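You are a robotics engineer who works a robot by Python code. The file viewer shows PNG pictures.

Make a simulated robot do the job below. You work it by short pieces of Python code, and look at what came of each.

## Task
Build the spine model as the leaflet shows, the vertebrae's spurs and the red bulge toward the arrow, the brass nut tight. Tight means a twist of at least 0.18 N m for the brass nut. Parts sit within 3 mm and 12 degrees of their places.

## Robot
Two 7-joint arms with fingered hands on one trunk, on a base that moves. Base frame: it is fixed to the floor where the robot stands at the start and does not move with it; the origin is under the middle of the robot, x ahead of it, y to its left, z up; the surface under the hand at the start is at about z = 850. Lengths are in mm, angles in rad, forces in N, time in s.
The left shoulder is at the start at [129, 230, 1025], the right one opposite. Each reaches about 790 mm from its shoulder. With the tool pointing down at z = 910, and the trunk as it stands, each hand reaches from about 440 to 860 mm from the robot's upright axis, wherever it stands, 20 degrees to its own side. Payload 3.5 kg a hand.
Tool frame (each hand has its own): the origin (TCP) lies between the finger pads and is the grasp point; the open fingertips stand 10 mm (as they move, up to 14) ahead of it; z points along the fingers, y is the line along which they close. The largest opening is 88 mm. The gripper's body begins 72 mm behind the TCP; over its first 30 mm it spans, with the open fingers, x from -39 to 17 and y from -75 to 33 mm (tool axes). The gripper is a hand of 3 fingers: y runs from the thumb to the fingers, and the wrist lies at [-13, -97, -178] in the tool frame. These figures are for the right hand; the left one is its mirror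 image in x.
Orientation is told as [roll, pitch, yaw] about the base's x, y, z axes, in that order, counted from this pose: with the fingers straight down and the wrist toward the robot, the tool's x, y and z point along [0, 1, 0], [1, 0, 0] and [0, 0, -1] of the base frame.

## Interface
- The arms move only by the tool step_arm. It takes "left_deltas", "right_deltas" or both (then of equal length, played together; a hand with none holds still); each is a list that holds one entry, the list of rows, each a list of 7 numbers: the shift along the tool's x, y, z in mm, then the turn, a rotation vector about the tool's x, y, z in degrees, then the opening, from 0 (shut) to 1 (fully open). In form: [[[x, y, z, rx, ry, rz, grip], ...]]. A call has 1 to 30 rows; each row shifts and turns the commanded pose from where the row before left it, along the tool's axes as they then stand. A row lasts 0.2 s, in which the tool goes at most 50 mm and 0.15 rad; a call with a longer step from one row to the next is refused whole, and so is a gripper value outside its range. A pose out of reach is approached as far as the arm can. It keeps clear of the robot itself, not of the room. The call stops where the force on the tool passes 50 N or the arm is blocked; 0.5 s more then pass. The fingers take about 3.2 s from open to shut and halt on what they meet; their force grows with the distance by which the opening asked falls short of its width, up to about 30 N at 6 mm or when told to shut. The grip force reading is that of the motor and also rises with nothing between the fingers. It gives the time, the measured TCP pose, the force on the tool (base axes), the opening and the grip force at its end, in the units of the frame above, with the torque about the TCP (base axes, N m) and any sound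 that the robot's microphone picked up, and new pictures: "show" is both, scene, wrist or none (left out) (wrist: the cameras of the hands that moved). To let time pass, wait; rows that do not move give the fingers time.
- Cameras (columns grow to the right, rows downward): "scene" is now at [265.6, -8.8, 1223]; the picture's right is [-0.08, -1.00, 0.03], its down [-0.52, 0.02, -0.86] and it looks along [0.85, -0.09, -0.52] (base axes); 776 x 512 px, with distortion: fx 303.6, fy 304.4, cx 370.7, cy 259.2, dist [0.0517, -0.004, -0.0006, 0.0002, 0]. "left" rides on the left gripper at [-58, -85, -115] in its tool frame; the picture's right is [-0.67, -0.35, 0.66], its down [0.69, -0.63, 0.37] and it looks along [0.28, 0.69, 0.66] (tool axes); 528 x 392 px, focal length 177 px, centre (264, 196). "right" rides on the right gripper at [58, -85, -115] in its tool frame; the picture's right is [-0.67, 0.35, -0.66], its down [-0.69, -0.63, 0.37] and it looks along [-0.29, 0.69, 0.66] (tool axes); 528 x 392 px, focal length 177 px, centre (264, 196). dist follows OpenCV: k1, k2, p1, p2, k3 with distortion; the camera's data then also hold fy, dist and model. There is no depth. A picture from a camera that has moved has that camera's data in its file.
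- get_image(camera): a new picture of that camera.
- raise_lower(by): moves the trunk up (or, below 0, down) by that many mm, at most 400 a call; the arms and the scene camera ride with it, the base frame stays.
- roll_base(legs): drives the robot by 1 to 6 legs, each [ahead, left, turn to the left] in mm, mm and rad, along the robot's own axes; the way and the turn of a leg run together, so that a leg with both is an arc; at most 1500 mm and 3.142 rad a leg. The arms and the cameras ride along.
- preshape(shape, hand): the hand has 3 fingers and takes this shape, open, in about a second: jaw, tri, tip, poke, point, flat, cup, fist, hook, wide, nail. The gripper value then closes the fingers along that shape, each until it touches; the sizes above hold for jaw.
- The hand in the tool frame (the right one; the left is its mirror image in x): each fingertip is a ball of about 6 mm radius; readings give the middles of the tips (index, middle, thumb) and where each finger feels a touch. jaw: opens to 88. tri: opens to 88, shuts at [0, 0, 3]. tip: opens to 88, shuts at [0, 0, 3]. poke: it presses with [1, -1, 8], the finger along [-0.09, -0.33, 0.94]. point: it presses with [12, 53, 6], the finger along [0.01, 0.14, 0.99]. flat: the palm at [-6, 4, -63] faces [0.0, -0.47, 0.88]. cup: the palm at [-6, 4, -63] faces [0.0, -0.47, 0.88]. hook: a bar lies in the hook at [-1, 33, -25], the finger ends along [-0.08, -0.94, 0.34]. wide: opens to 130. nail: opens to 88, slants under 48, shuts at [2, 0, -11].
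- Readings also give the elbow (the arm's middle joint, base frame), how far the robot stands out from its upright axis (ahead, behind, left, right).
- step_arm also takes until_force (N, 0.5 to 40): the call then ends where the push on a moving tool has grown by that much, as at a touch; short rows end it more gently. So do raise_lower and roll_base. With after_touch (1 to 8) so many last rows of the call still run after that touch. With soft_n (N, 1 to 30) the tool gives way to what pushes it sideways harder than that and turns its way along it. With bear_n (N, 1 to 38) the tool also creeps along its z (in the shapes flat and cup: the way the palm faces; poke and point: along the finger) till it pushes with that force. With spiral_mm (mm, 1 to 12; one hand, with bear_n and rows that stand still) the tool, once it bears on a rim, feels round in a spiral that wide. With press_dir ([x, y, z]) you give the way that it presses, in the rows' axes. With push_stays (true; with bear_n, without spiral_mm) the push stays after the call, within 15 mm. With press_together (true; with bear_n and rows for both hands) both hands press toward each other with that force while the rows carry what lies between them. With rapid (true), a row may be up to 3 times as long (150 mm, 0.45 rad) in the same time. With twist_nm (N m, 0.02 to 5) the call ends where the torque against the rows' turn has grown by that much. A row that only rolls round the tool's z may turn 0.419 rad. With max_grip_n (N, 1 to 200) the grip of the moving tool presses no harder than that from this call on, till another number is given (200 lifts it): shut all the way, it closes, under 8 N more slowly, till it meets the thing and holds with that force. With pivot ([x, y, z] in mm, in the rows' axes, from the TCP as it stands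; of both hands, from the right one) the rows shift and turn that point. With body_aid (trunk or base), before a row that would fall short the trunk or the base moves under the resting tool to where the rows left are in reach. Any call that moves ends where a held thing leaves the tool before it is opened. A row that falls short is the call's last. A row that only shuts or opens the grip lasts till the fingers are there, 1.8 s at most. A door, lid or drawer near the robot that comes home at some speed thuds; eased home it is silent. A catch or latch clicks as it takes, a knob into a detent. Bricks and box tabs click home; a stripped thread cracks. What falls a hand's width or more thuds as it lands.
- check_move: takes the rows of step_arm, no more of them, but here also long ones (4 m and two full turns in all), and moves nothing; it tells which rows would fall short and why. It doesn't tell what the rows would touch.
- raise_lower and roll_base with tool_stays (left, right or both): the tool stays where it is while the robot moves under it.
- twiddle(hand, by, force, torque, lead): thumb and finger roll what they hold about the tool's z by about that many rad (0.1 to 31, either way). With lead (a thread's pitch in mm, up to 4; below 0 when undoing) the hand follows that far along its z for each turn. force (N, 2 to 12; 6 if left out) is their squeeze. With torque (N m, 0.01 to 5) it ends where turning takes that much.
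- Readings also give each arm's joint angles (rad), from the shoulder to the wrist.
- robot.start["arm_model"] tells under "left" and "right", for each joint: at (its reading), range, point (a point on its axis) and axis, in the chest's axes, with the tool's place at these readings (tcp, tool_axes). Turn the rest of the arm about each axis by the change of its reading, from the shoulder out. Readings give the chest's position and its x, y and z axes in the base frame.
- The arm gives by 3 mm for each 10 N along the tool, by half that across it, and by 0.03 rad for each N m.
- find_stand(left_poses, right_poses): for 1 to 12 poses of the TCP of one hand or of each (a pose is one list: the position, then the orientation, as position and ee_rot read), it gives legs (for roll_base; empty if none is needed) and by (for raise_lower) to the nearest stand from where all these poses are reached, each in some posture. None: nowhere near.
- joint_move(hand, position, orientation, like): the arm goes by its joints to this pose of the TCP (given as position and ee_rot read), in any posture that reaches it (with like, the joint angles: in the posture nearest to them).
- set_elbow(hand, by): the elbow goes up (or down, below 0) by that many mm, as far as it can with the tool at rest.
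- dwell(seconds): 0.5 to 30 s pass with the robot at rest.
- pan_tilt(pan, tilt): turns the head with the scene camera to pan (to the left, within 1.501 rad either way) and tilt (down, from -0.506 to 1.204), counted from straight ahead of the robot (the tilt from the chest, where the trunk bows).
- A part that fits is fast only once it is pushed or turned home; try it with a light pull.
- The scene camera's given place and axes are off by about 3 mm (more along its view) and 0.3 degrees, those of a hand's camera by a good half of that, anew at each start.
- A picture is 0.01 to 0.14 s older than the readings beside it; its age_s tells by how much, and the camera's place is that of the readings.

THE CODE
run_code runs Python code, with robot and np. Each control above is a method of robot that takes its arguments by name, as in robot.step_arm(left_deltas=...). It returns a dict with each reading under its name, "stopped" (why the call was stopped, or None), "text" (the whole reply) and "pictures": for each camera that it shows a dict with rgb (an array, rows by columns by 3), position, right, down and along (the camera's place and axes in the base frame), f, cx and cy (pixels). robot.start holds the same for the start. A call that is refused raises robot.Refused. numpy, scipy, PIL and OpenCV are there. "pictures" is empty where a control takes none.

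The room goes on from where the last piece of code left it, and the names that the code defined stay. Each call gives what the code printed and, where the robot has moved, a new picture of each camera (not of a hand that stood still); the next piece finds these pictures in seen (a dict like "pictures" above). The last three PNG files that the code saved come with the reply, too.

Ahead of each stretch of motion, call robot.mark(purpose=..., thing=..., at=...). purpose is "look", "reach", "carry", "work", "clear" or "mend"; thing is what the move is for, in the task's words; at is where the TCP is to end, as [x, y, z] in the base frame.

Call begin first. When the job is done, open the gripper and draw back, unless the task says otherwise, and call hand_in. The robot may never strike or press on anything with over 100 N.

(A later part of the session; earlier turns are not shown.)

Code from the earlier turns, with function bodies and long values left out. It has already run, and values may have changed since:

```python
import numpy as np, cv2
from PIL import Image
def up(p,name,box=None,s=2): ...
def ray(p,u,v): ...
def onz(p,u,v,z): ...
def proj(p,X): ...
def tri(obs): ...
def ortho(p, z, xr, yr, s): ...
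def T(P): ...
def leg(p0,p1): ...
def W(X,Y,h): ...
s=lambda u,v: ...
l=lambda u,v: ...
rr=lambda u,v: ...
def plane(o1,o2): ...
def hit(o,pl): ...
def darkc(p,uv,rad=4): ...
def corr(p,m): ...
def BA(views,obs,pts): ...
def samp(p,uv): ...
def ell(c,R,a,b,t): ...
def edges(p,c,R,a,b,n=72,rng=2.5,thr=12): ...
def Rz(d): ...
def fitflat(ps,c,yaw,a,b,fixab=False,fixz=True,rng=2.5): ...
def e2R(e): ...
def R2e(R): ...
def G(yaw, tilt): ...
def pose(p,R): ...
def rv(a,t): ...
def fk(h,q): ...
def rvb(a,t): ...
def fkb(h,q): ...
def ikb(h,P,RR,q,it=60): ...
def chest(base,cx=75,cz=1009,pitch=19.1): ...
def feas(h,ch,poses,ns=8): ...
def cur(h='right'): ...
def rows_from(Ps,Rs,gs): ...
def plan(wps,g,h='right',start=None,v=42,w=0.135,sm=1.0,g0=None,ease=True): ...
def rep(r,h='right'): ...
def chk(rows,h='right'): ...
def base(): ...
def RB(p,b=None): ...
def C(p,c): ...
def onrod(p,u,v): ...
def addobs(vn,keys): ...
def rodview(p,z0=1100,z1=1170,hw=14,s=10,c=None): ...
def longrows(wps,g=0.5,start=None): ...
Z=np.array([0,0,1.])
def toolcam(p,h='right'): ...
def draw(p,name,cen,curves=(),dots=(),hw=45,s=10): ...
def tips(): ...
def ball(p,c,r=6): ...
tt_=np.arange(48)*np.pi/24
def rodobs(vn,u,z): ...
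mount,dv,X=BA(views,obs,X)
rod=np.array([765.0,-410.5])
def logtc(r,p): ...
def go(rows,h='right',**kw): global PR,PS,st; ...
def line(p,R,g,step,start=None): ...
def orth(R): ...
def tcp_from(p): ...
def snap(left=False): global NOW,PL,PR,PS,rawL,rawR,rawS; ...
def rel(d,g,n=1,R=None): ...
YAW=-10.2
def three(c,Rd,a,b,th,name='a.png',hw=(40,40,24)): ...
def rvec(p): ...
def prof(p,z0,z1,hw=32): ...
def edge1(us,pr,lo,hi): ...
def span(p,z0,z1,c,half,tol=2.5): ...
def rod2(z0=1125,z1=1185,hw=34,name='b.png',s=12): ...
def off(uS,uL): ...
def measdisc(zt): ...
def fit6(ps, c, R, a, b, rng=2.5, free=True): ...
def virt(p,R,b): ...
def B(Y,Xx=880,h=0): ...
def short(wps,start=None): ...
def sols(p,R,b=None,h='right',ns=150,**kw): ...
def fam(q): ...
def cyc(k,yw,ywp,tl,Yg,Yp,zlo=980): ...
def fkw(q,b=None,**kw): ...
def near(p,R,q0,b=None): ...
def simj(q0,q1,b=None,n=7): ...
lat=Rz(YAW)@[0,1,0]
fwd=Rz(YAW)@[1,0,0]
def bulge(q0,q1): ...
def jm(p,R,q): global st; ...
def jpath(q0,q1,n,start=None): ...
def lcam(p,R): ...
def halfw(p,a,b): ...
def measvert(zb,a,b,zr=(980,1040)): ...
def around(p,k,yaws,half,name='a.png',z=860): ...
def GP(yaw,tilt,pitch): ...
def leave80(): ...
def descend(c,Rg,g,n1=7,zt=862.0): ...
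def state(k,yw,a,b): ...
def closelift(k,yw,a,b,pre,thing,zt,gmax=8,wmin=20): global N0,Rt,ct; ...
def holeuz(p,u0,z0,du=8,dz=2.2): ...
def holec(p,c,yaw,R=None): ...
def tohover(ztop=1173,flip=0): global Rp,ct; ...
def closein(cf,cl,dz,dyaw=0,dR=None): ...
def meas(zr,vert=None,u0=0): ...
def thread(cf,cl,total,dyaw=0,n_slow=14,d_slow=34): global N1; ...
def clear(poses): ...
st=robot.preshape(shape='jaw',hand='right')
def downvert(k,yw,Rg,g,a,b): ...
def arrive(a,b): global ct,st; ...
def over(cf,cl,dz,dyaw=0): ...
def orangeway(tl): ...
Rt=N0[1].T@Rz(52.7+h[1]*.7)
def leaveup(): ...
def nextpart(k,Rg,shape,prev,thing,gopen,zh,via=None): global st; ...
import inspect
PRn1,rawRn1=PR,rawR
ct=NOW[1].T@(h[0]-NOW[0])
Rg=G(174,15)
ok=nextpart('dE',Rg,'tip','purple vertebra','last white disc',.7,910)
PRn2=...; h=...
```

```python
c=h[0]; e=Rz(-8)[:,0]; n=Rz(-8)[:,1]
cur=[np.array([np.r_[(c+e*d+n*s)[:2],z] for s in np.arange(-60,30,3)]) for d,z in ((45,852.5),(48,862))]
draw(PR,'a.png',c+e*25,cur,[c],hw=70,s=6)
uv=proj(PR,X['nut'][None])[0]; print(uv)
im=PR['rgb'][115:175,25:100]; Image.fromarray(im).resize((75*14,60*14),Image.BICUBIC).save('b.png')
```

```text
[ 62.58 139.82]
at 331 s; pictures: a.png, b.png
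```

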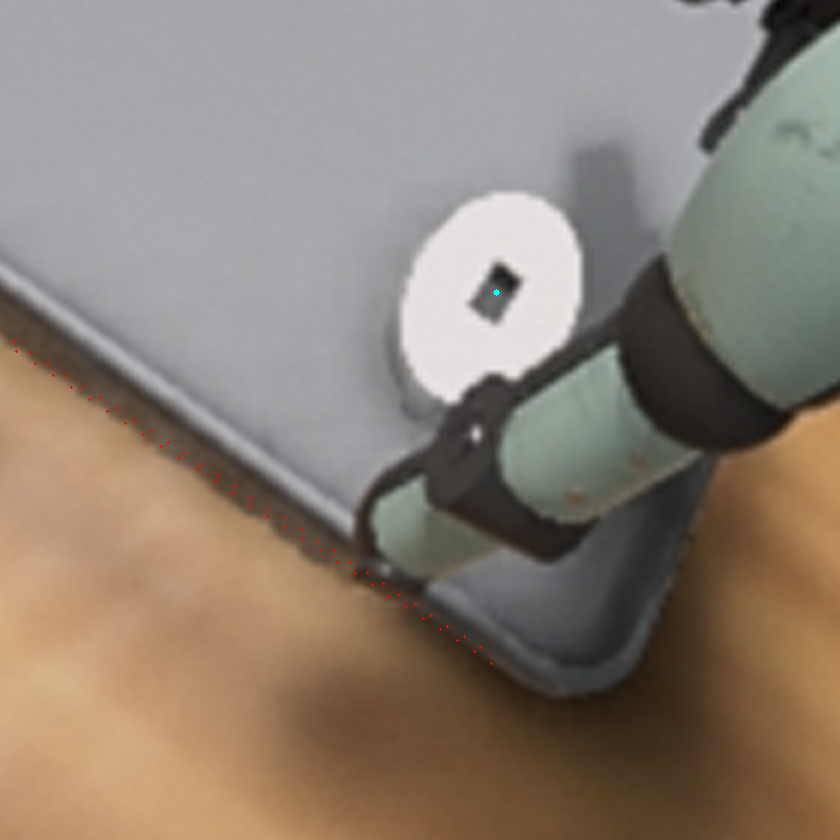

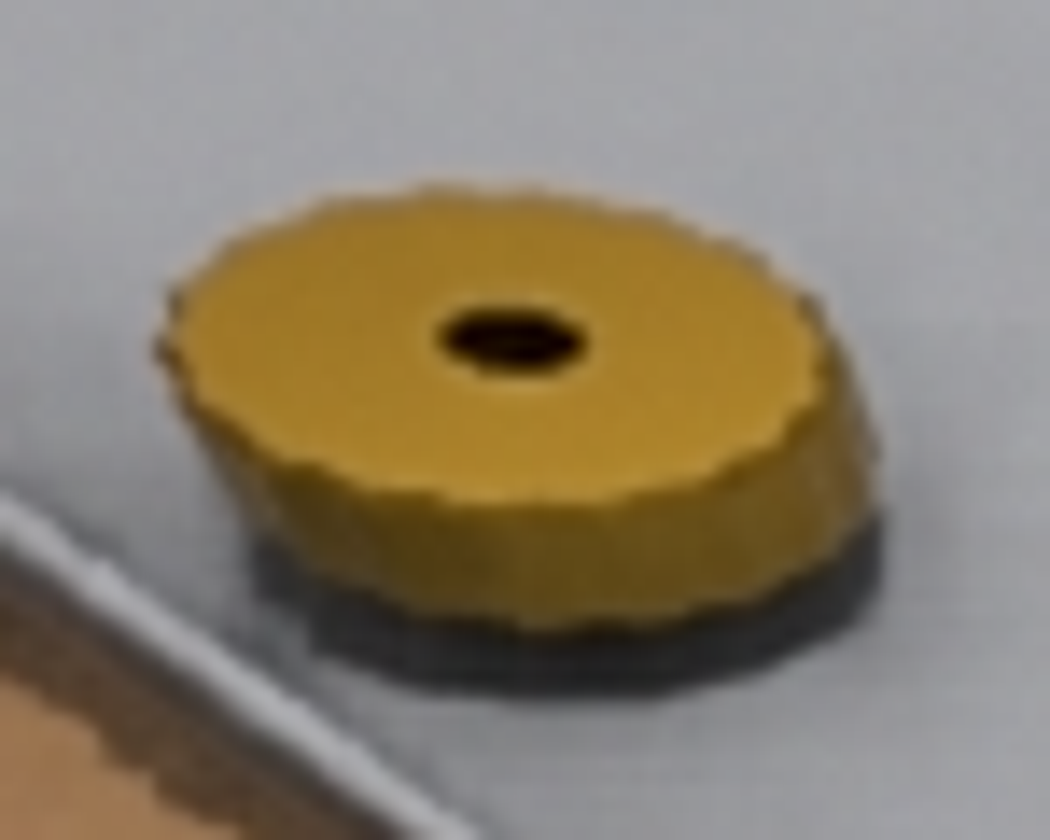

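```python
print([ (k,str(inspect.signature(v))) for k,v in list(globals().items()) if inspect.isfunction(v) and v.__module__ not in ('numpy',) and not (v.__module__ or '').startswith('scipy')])
def ortho(p,x0,x1,y0,y1,z,s=3):
    Yg,Xg=np.meshgrid(np.arange(y0,y1,1/s),np.arange(x0,x1,1/s))
    P=np.stack([Xg,Yg,np.full_like(Xg,z)],-1)
    return np.clip(samp(p,proj(p,P)),0,255).astype(np.uint8)
ims=[ortho(p,540,1010,-130,260,860,1.5) for p in (PRn1,PRn2,PS)]
Image.fromarray(np.hstack(ims)).save('a.png')
```

```text
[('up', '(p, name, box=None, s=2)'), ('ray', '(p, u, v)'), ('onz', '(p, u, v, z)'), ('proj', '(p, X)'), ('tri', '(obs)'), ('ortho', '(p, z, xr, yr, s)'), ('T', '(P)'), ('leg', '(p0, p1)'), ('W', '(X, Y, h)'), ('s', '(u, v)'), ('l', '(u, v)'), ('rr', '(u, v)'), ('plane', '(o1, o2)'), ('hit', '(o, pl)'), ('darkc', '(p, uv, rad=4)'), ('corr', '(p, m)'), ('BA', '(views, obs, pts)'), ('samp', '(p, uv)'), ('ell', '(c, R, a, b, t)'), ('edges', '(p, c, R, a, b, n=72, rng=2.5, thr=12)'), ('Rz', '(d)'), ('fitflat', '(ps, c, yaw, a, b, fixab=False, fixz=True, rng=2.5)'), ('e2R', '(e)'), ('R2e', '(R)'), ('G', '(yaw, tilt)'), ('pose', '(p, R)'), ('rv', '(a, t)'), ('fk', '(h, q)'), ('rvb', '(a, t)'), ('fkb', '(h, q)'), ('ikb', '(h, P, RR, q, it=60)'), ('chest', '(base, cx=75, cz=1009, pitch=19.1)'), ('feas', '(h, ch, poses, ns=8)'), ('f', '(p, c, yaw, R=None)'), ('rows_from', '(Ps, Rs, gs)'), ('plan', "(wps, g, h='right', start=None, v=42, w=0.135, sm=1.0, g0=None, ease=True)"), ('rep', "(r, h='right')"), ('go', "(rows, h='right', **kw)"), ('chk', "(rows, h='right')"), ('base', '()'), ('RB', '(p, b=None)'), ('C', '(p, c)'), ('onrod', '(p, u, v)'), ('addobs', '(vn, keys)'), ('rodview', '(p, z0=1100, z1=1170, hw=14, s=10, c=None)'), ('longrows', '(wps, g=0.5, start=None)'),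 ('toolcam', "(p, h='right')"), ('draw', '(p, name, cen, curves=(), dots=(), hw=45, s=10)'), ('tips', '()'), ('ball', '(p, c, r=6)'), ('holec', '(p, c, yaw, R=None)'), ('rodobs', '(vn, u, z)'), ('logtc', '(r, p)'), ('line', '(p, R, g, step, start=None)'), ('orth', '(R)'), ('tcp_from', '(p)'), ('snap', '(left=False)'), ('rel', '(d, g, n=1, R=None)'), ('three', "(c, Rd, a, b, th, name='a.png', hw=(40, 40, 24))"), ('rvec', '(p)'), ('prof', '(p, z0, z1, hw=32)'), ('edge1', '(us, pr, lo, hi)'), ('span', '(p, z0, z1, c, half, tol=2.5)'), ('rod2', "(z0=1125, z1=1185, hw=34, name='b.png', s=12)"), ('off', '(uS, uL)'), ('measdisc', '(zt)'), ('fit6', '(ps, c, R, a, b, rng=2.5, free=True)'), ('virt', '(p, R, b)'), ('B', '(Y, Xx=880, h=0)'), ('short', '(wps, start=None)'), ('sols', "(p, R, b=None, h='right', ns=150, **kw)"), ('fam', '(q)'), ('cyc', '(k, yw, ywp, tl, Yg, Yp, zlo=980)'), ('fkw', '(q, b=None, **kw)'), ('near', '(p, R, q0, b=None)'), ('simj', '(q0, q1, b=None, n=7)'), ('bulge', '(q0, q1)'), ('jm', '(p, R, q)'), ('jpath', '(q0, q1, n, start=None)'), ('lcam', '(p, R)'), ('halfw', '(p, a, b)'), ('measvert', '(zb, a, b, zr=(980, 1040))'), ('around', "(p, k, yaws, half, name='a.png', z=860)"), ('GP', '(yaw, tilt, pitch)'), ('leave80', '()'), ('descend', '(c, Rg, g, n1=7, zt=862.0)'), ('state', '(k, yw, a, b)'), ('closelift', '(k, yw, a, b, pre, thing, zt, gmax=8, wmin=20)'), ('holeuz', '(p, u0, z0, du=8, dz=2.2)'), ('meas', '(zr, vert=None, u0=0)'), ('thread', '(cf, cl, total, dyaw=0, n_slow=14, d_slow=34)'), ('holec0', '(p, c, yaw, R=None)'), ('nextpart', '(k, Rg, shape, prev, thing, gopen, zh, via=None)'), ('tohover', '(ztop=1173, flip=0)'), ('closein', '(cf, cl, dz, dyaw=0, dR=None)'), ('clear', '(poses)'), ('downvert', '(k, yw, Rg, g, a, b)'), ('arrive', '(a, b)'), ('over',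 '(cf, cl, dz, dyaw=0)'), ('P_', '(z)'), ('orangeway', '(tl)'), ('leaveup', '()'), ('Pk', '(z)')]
at 331 s; pictures: a.png
```

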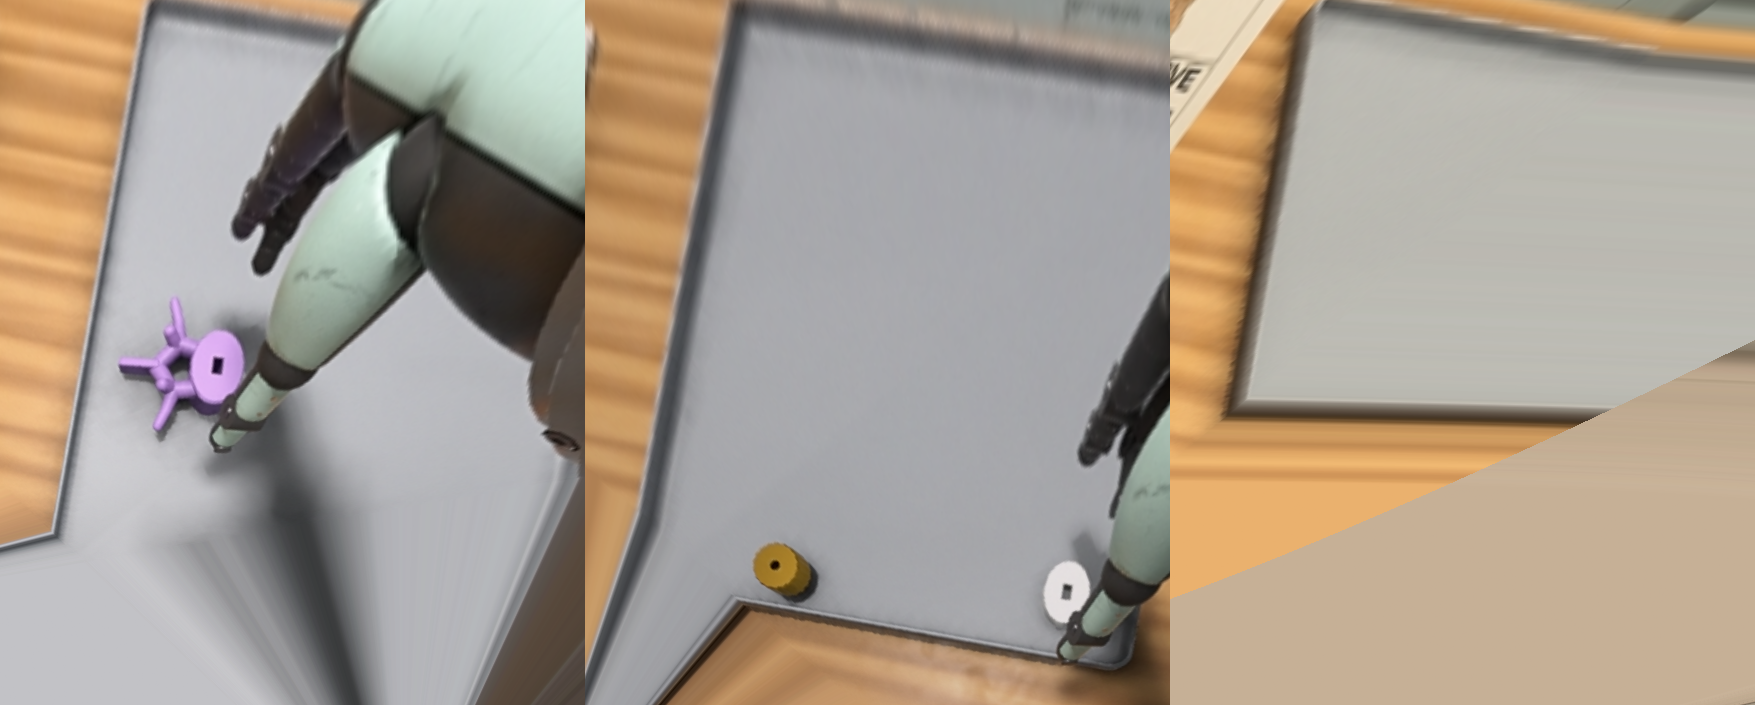

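```python
Rg=G(171.5,15); cc=(h[0]+X['dE'])/2-3.2*e
descend(cc,Rg,.57,zt=861.3); hh,d=state('dE',-8.5,20.7,15)
```

```text
time_s: 333.8 | right_position: [931.9, 192.6, 864.5] | right_ee_rot: [0.26, 0.001, 2.991] | right_ft_force: [0.4, 0.0, 0.9] | right_ft_torque: [0.0, -0.02, 0.01] | right_grip_width: 50.0 | right_grip_force: 0.1 | right_fingertips: [[0.4, 30.8, 3.9], [-6.3, -4.0, -40.1], [-0.3, -32.1, 2.7]] | right_touch: [-, -, [-4.2, -33.5, 9.3]] | stopped in row 14 (right hand): the force on the tool changed by as much as was asked; the commanded pose now lies on the row's line, as far along as the tool got
[931.7  193.61 863.75] (array([934.45, 191.63, 860.54]), np.float64(-1.2), array([10.06,  6.11])) hole from pinch: along -3.02 across 0.83 world [ 2.87 -1.27 -0.5 ]
at 334 s; pictures: scene, right, a.png
```

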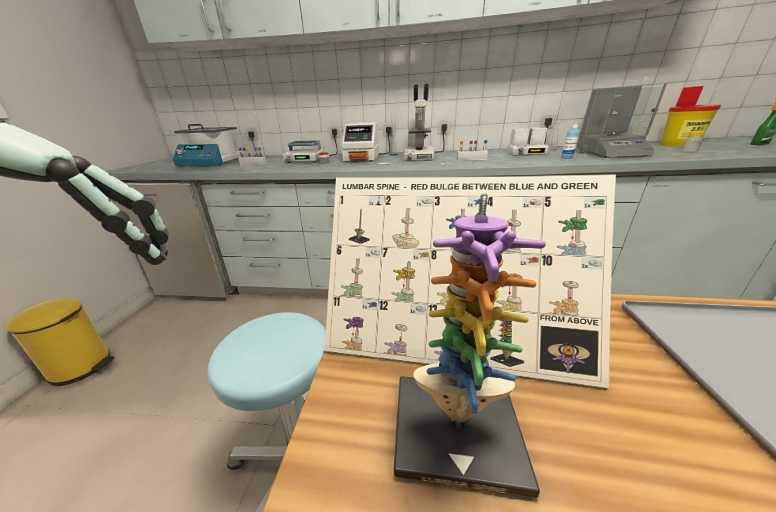

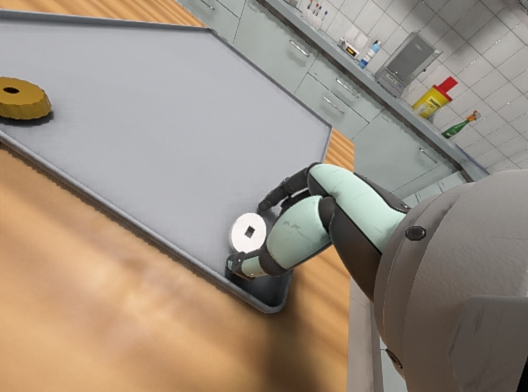

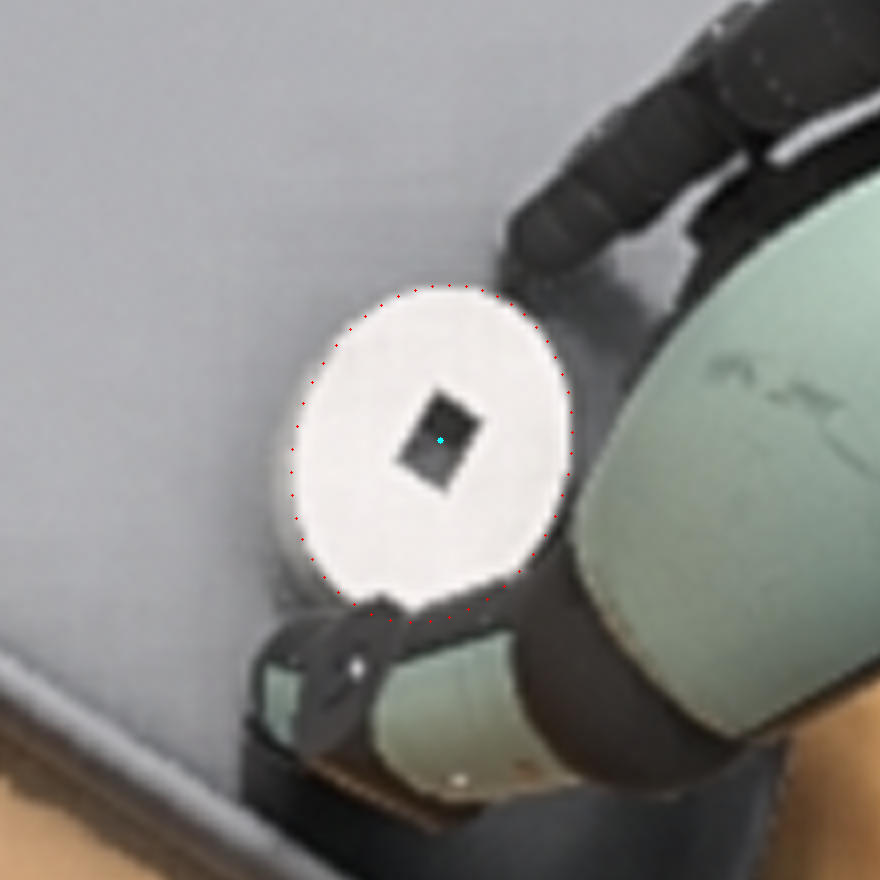

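```python
PRn3,rawRn3=PR,rawR
yh=NOW[1][:,1]*[1,1,0]; yh/=np.linalg.norm(yh)
closelift('dE',-9.2,20.7,15,rel(-.8*yh+.7*np.cross(Z,yh),0,1),'last white disc',1142,gmax=8)
PRn4,rawRn4=PR,rawR
```

```text
time_s: 335.3 | right_position: [933.0, 192.5, 864.2] | right_ee_rot: [0.26, 0.001, 2.991] | right_ft_force: [0.8, -0.2, 1.9] | right_mean force: [0.25, 0.29, 2.75] | right_ft_torque: [0.02, -0.09, -0.01] | right_grip_width: 38.2 | right_grip_force: 7.7 | right_fingertips: [[-1.1, 22.8, 2.6], [-7.1, -3.2, -45.3], [-0.7, -27.1, 2.1]] | right_touch: [[-1.3, 19.1, 2.7], -, [0.4, -24.0, 4.3]]
[934.03 192.96 865.22] (array([933.76, 191.92, 860.54]), np.float64(-3.3), array([10.15,  6.1 ])) [-0.17  0.12  4.8 ]
time_s: 336.5 | right_position: [933.3, 192.6, 881.1] | right_ee_rot: [0.26, -0.001, 2.989] | right_ft_force: [0.2, -0.5, 1.1] | right_ft_torque: [0.01, 0.04, 0.0] | right_grip_width: 37.9 | right_grip_force: 3.4 | right_fingertips: [[0.6, 23.6, 4.0], [-7.0, -2.2, -47.1], [-0.7, -27.1, 2.1]] | right_touch: [[-1.2, 20.1, 3.4], -, [0.9, -21.6, 2.9]]
[932.9  193.88 881.97] (array([932.28, 192.86, 877.28]), np.float64(-2.0), array([9.96, 6.  ])) [-0.13  0.45  4.81]
at 337 s; pictures: scene, right, a.png
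```

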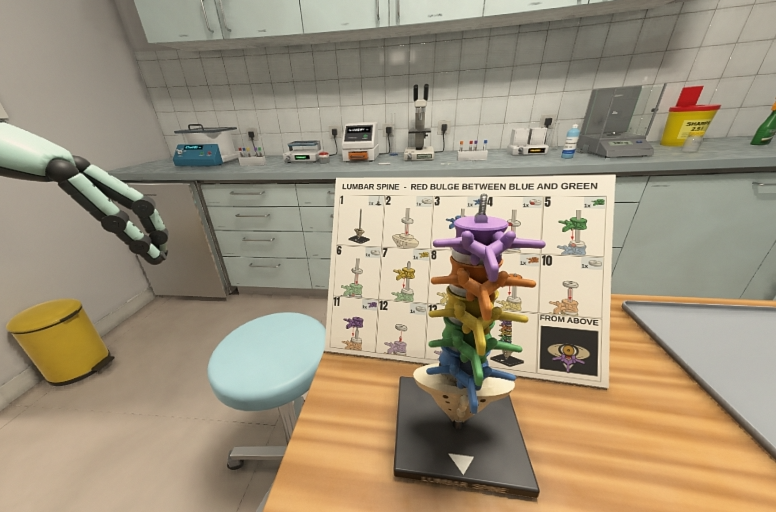

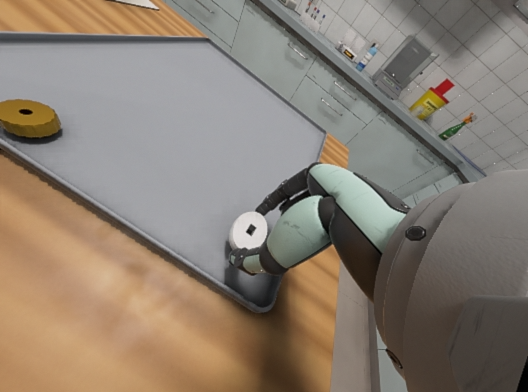

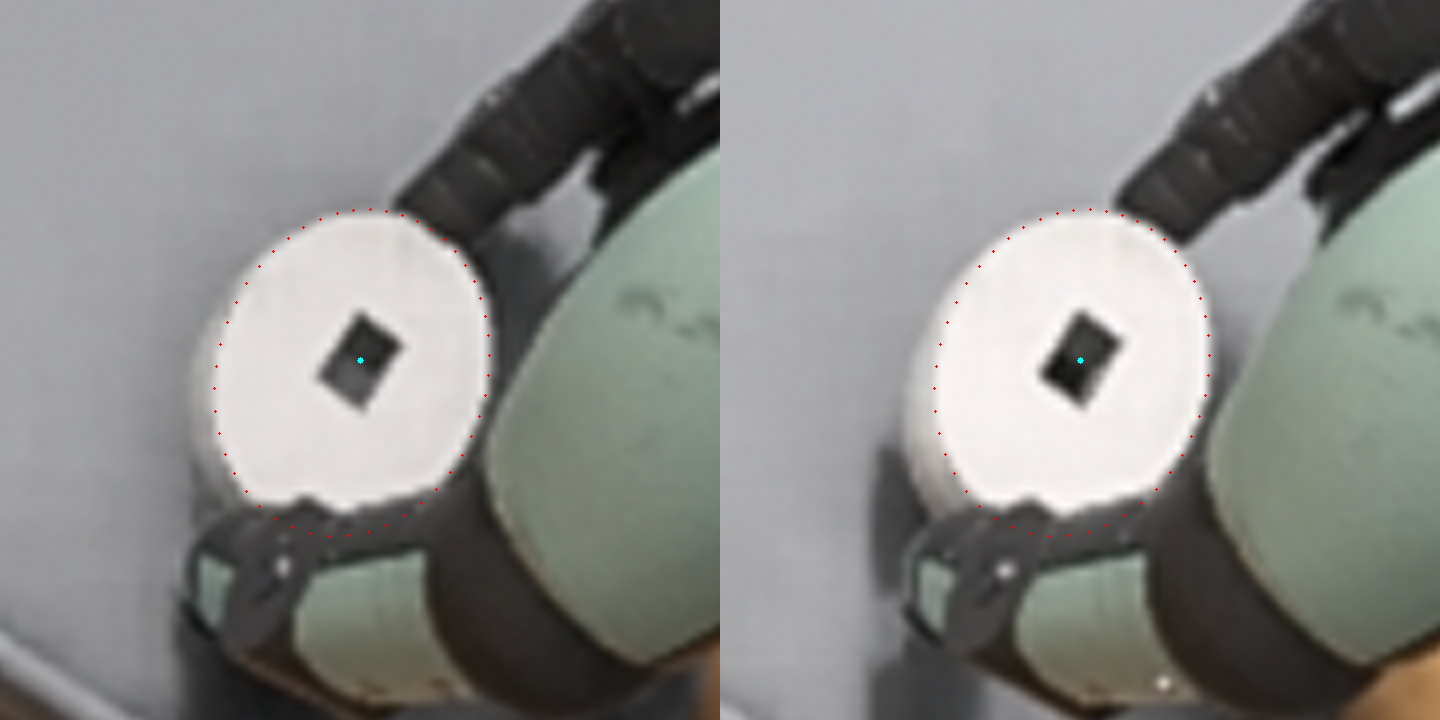

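```python
c=NOW[0]+NOW[1]@ct; h=holec(PR,c,0,NOW[1]@Rt); ct=NOW[1].T@(h[0]-NOW[0])
Rp=Rz(YAW+90-h[1]*.8)@Rt.T; pp=np.r_[rod,1173]-Rp@ct
rw=plan([(NOW[0]+[-5,-10,65],NOW[1]),(pp+lat*75+14*Z,Rp),(pp,Rp)],0,start=NOW,v=36)
t=robot.check_move(right_deltas=[rw])['text']; print(t.split('\n')[0],len(rw),clear(list(zip(plan.P,plan.R)))); assert 'short' not in t
print(((plan.P-np.r_[rod,0])@np.array([fwd,lat,Z]).T)[-6:])
go(rw); snap(True)
def measd():
    c=NOW[0]+NOW[1]@ct; d=c-np.r_[rod,0]; print('abs',round(d@fwd,2),round(d@lat,2),round(c[2],1))
    sS=span(PS,1129.5,1132.5,0,5.0,2.2); hS=holeuz(PS,d@rvec(PS)+1,c[2]-.5,dz=2.5); sL=span(PL,1138,1146,-1,2.5,2.)
    print('S rod',np.array(sS),'hole',np.array(hS),'L stud',np.array(sL),'L rim centre',edge1(*prof(PL,hS[1]-3,hS[1]-1),10+d@rvec(PL),21+d@rvec(PL))-16.56)
    draw(PR,'a.png',c,[ell(c,NOW[1]@Rt,20.7,15,tt_),c+np.array([[5,3,0],[-5,3,0],[-5,-3,0],[5,-3,0],[5,3,0]])@Rz(YAW+90).T],[c],hw=40,s=8)
    rod2(1120,1185)
measd()
```

```text
every row is in reach 22 [322. 189. 237. 292. 217. 178.]
[[   6.6   149.25 1158.03]
 [   3.43  117.35 1171.55]
 [   0.84   84.98 1181.39]
 [  -0.6    51.68 1184.03]
 [  -1.05   17.58 1180.46]
 [  -1.12    0.4  1177.68]]
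time_s: 342.2 | right_position: [764.4, -412.4, 1176.9] | right_ee_rot: [0.259, 0.001, -1.711] | right_ft_force: [0.2, -0.5, 0.0] | right_ft_torque: [0.01, 0.0, 0.02] | right_grip_width: 38.0 | right_grip_force: 3.9 | right_fingertips: [[0.2, 23.9, 2.6], [-6.4, -1.8, -45.7], [-0.3, -26.9, 2.6]] | right_touch: [[0.5, 19.7, 3.3], -, [1.1, -21.8, 2.7]]
abs -0.06 -1.45 1172.2
S rod [ 0.2 11.2] hole [   0.65 1172.  ] L stud [-1.7  5.2] L rim centre -2.2599999999993408
at 342 s; pictures: scene, right, a.png, b.png
```

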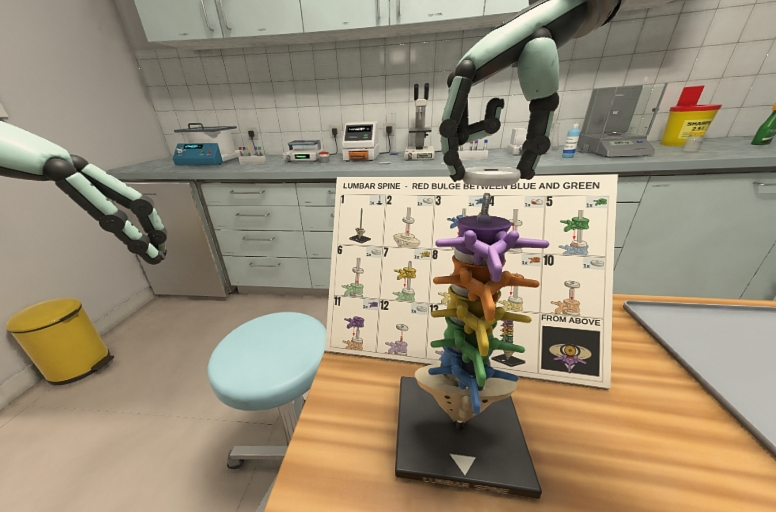

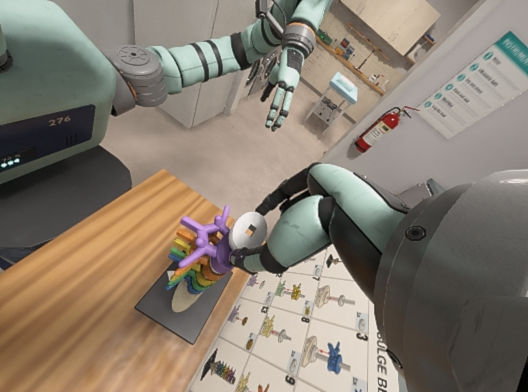

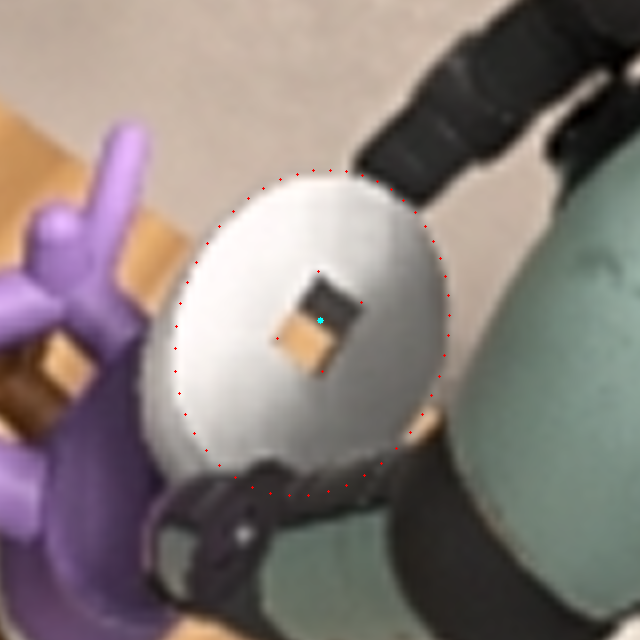

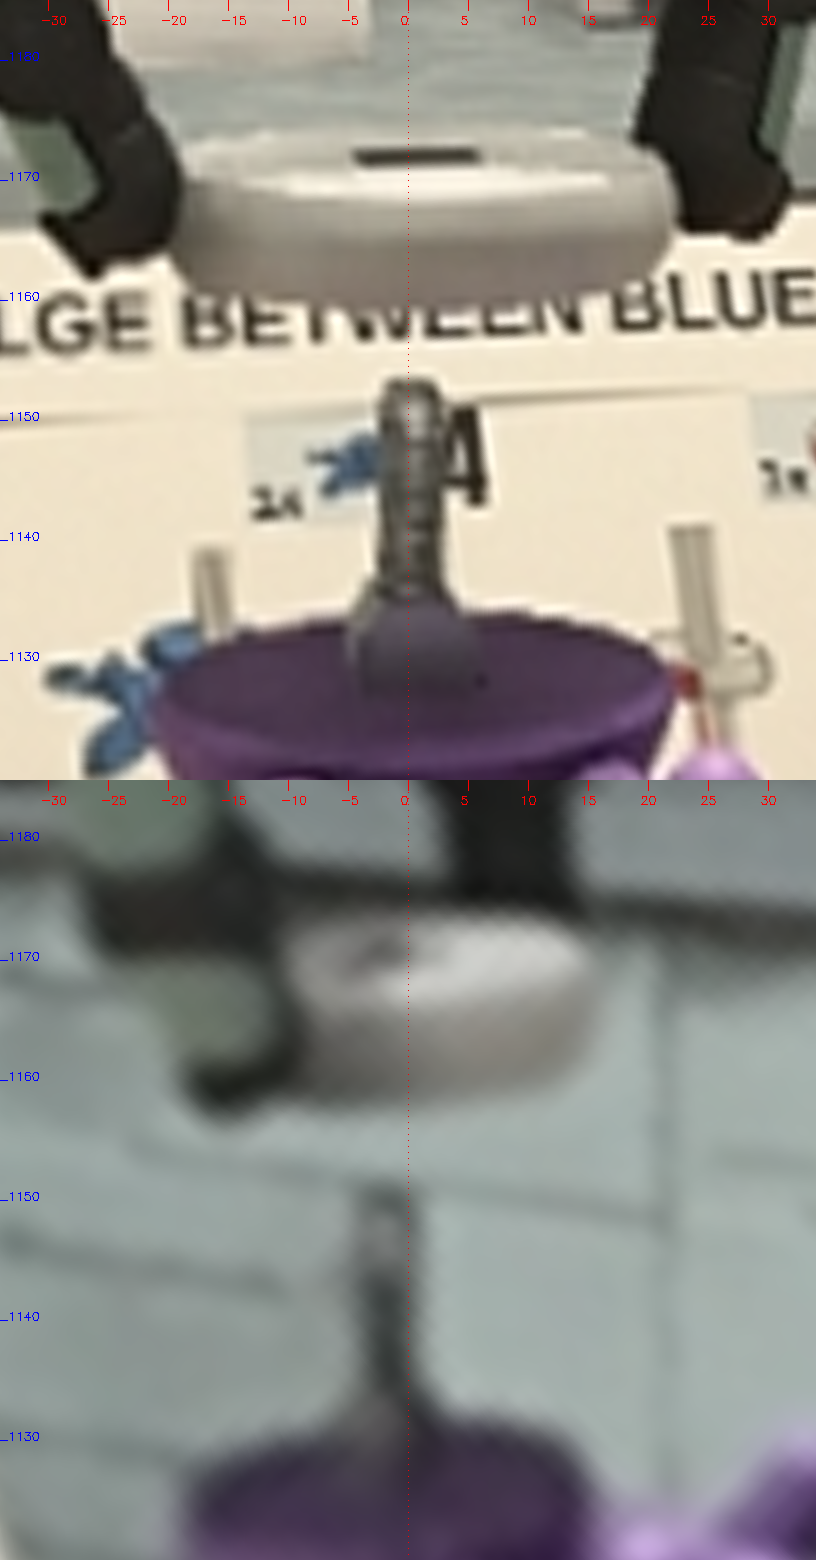

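```python
N1=NOW
rw=rel(.5*fwd-.4*lat-7*Z,0,2)+rel(-9*Z,0,6)+rel(-9*Z,0,3)+rel(-8.6*Z,0,6)
go(rw,until_force=3.5); snap(True); print(NOW[0],NOW[0]-N1[0]); rod2(1105,1165)
c=NOW[0]+NOW[1]@ct; draw(PR,'a.png',c,[ell(c,NOW[1]@Rt,20.7,15,tt_)],[c],hw=50,s=7);
```

```text
time_s: 345.8 | right_position: [764.5, -411.5, 1144.1] | right_ee_rot: [0.259, 0.003, -1.711] | right_ft_force: [0.4, -1.5, 0.5] | right_ft_torque: [0.01, -0.05, 0.0] | right_grip_width: 38.6 | right_grip_force: 4.1 | right_fingertips: [[0.2, 23.9, 2.6], [-6.4, -1.8, -45.7], [0.9, -26.7, 1.7]] | right_touch: [[-1.0, 19.3, 2.8], -, [0.7, -22.0, 2.1]]
[ 765.12 -411.94 1143.54] [  1.47  -0.6  -33.31]
at 346 s; pictures: scene, right, b.png, a.png
```

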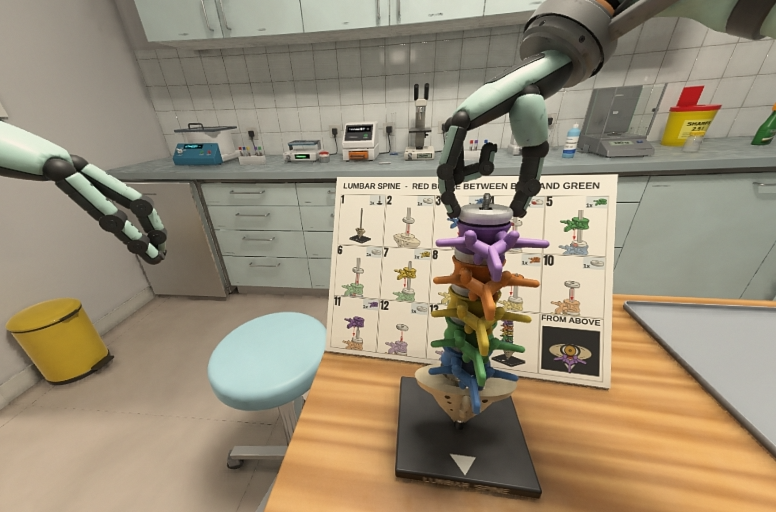

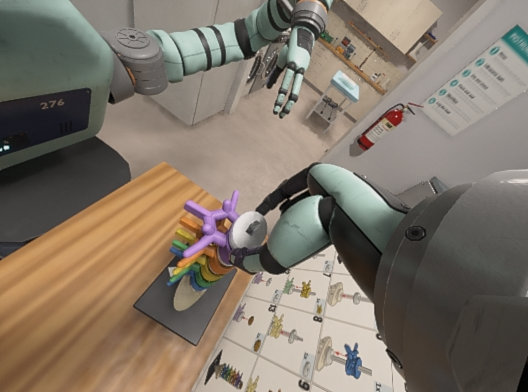

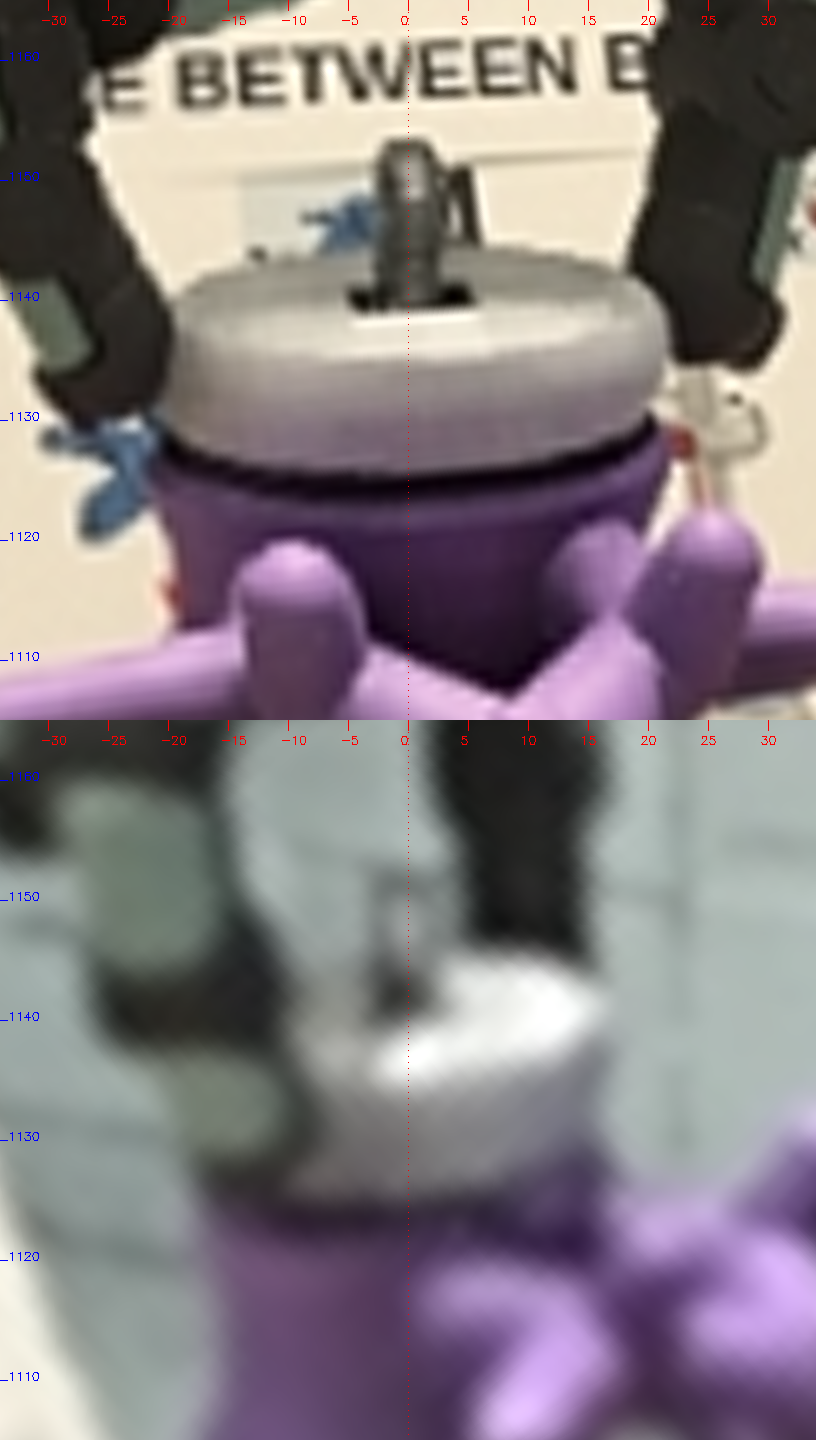

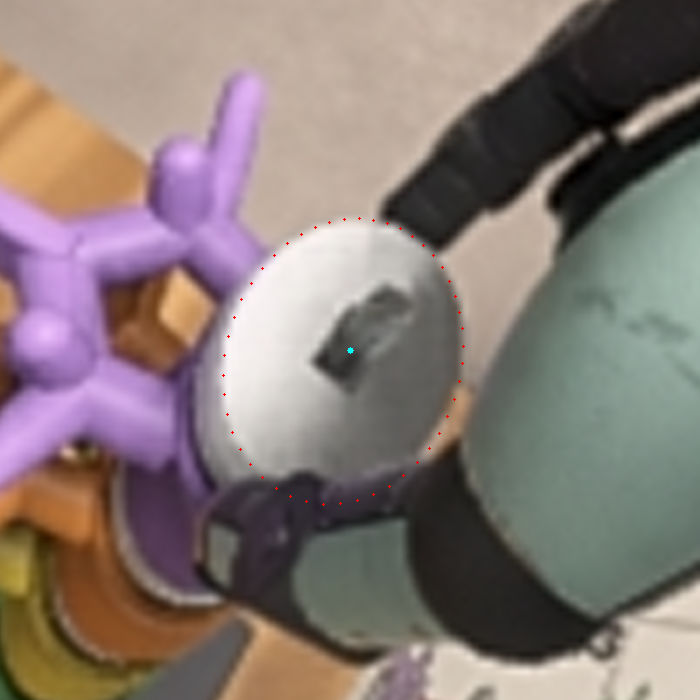

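```python
cs=[]
obs=[]
for p in (PRn2,PRn3,PRn4):
    uv=proj(p,X['nut']); dk=darkc(p,uv,8); obs.append((p,*dk)); print(uv,dk,onz(p,*dk,866.0),onz(p,*dk,864.0))
ims=[]
for p,u,v in obs:
    c=onz(p,u,v,866.)
    ims.append(draw(p,None,c,[ell(c,np.eye(3),14.5,14.5,tt_),ell(c-8*Z,np.eye(3),14.5,14.5,tt_),ell(c,np.eye(3),3,3,tt_)],[c],hw=45,s=7))
Image.fromarray(np.hstack(ims)).save('a.png')
print(st['right_joint angles'],[j['range'] for j in robot.start['arm_model']['right']['joints']] if 'joints' in robot.start['arm_model']['right'] else robot.start['arm_model']['right'].keys())
```

```text
Traceback (most recent call last):
  File "code126", line 5, in <module>
    uv=proj(p,X['nut']); dk=darkc(p,uv,8); obs.append((p,*dk)); print(uv,dk,onz(p,*dk,866.0),onz(p,*dk,864.0))
                                                                            ~~~^^^^^^^^^^^^^
TypeError: onz() takes 4 positional arguments but 5 were given
at 346 s; pictures: none, as the robot has not moved
```

```python
obs=[]
for p in (PRn2,PRn3,PRn4):
    uv=proj(p,X['nut']); dk=darkc(p,uv,8)[:2]; obs.append((p,*dk)); print(uv,dk,onz(p,*dk,866.0),onz(p,*dk,864.0))
ims=[]
for p,u,v in obs:
    c=onz(p,u,v,866.)
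    ims.append(draw(p,None,c,[ell(c,np.eye(3),14.5,14.5,tt_),ell(c-8*Z,np.eye(3),14.5,14.5,tt_),ell(c,np.eye(3),3,3,tt_)],[c],hw=45,s=7))
Image.fromarray(np.hstack(ims)).save('a.png')
print(st['right_joint angles']); print(robot.start['arm_model']['right'])
```

```text
Traceback (most recent call last):
  File "code127", line 4, in <module>
    uv=proj(p,X['nut']); dk=darkc(p,uv,8)[:2]; obs.append((p,*dk)); print(uv,dk,onz(p,*dk,866.0),onz(p,*dk,864.0))
                                                                                ~~~^^^^^^^^^^^^^
  File "code2", line 11, in onz
    d=ray(p,u,v); o=np.array(p['position']); return o+d*(z-o[2])/d[2]
  File "code2", line 8, in ray
    d=np.array(p['right'])*x+np.array(p['down'])*y+np.array(p['along'])
      ~~~~~~~~~~~~~~~~~~~~^~
ValueError: operands could not be broadcast together with shapes (3,) (2,)
at 346 s; pictures: none, as the robot has not moved
```

```python
obs=[]
for p in (PRn2,PRn3,PRn4):
    uv=proj(p,X['nut']); dk=darkc(p,uv,8)[0]; obs.append((p,*dk)); print(uv,dk,onz(p,*dk,866.0),onz(p,*dk,864.0))
ims=[]
for p,u,v in obs:
    c=onz(p,u,v,866.)
    ims.append(draw(p,None,c,[ell(c,np.eye(3),14.5,14.5,tt_),ell(c-8*Z,np.eye(3),14.5,14.5,tt_),ell(c,np.eye(3),3,3,tt_)],[c],hw=45,s=7))
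Image.fromarray(np.hstack(ims)).save('a.png')
print(st['right_joint angles']); print(robot.start['arm_model']['right'])
```

```text
[ 62.58 139.82] [ 61.21 138.88] [919.93   1.78 866.  ] [918.8   -0.02 864.  ]
[10.63 89.68] [10.7 89.9] [920.25   3.31 866.  ] [918.76   0.84 864.  ]
[ 24.52 112.25] [ 25.42 111.44] [919.13   2.75 866.  ] [917.81   0.59 864.  ]
[2.433, 0.808, -1.477, 0.92, -1.175, 2.061, 1.796]
{'at': [2.85833, 1.47376, -1.41721, 1.81724, -2.07363, 2.32478, -3.01104], 'range': [[-1.15192, 2.96706], [-0.40143, 2.56563], [-2.56563, 2.56563], [0.03491, 2.51327], [-2.86234, 2.86234], [-2.86234, 2.86234], [-3.00197, 3.00197]], 'point': [[35.5, -172.5, 0.3], [40.9, -228.3, 37.6], [50.4, -298.0, 94.3], [75.6, -442.1, 248.8], [86.3, -385.5, 325.5], [101.0, -228.9, 439.8], [146.7, -229.0, 409.3]], 'axis': [[-0.0014, -0.9552, 0.296], [0.9613, -0.0829, -0.2629], [0.1053, -0.771, 0.6281], [-0.9889, -0.0147, 0.1477], [0.0758, 0.8056, 0.5877], [0.3536, 0.8585, -0.3713], [0.832, -0.0001, -0.5548]], 'slides': [False, False, False, False, False, False, False], 'tcp': [251.2, -216.3, 304.0], 'tool_axes': [[0.0001, 1.0, 0.0], [0.9438, -0.0001, 0.3305], [0.3305, -0.0001, -0.9438]]}
at 346 s; pictures: a.png
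```

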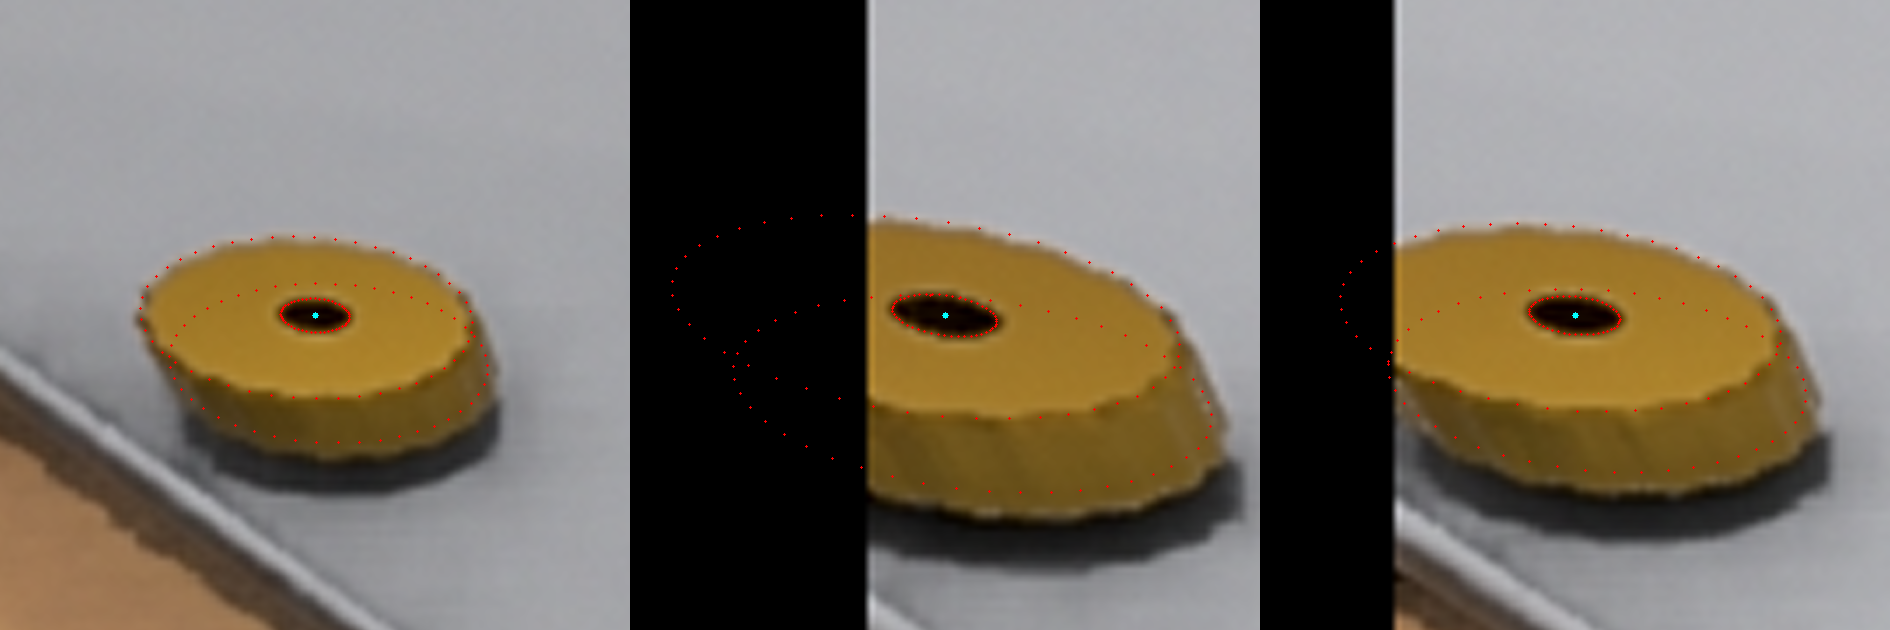

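```python
nut=np.array([920.0,2.8,866.])
for yw in (230,245,260,275,290):
    Rg=G(yw,0)
    w=leaveup()+[(nut+90*Z,Rg),(nut-2*Z,Rg)]
    print(yw,'nut:',short(w,start=NOW))
for yw in (170,185,200,215,230,245,260,275,290,305,320):
    print(yw,'stud:',short([(np.r_[rod,1185],NOW[1]),(np.r_[rod,1185],G(yw,0)),(np.r_[rod,1150],G(yw,0))],start=NOW))
```

```text
230 nut: every row is in reach
245 nut: every row is in reach
260 nut: every row is in reach
275 nut: every row is in reach
290 nut: every row is in reach
170 stud: SHORT: row 2, 3 (row 2: joint 5, 7 at its end; short by 2.0 mm and 0.157 rad; another posture of the arm reaches the last pose)
185 stud: every row is in reach
200 stud: every row is in reach
215 stud: every row is in reach
230 stud: every row is in reach
245 stud: every row is in reach
260 stud: every row is in reach
275 stud: every row is in reach
290 stud: every row is in reach
305 stud: SHORT: row 2 (row 2: joint 6 at its end; short by 1.0 mm and 0.384 rad; another posture of the arm reaches the last pose)
320 stud: SHORT: row 2, 3 (row 2: joint 6 at its end; short by 1.0 mm and 0.733 rad; the last pose is in reach with the trunk moved by 150.0 mm)
at 346 s; pictures: scene
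```

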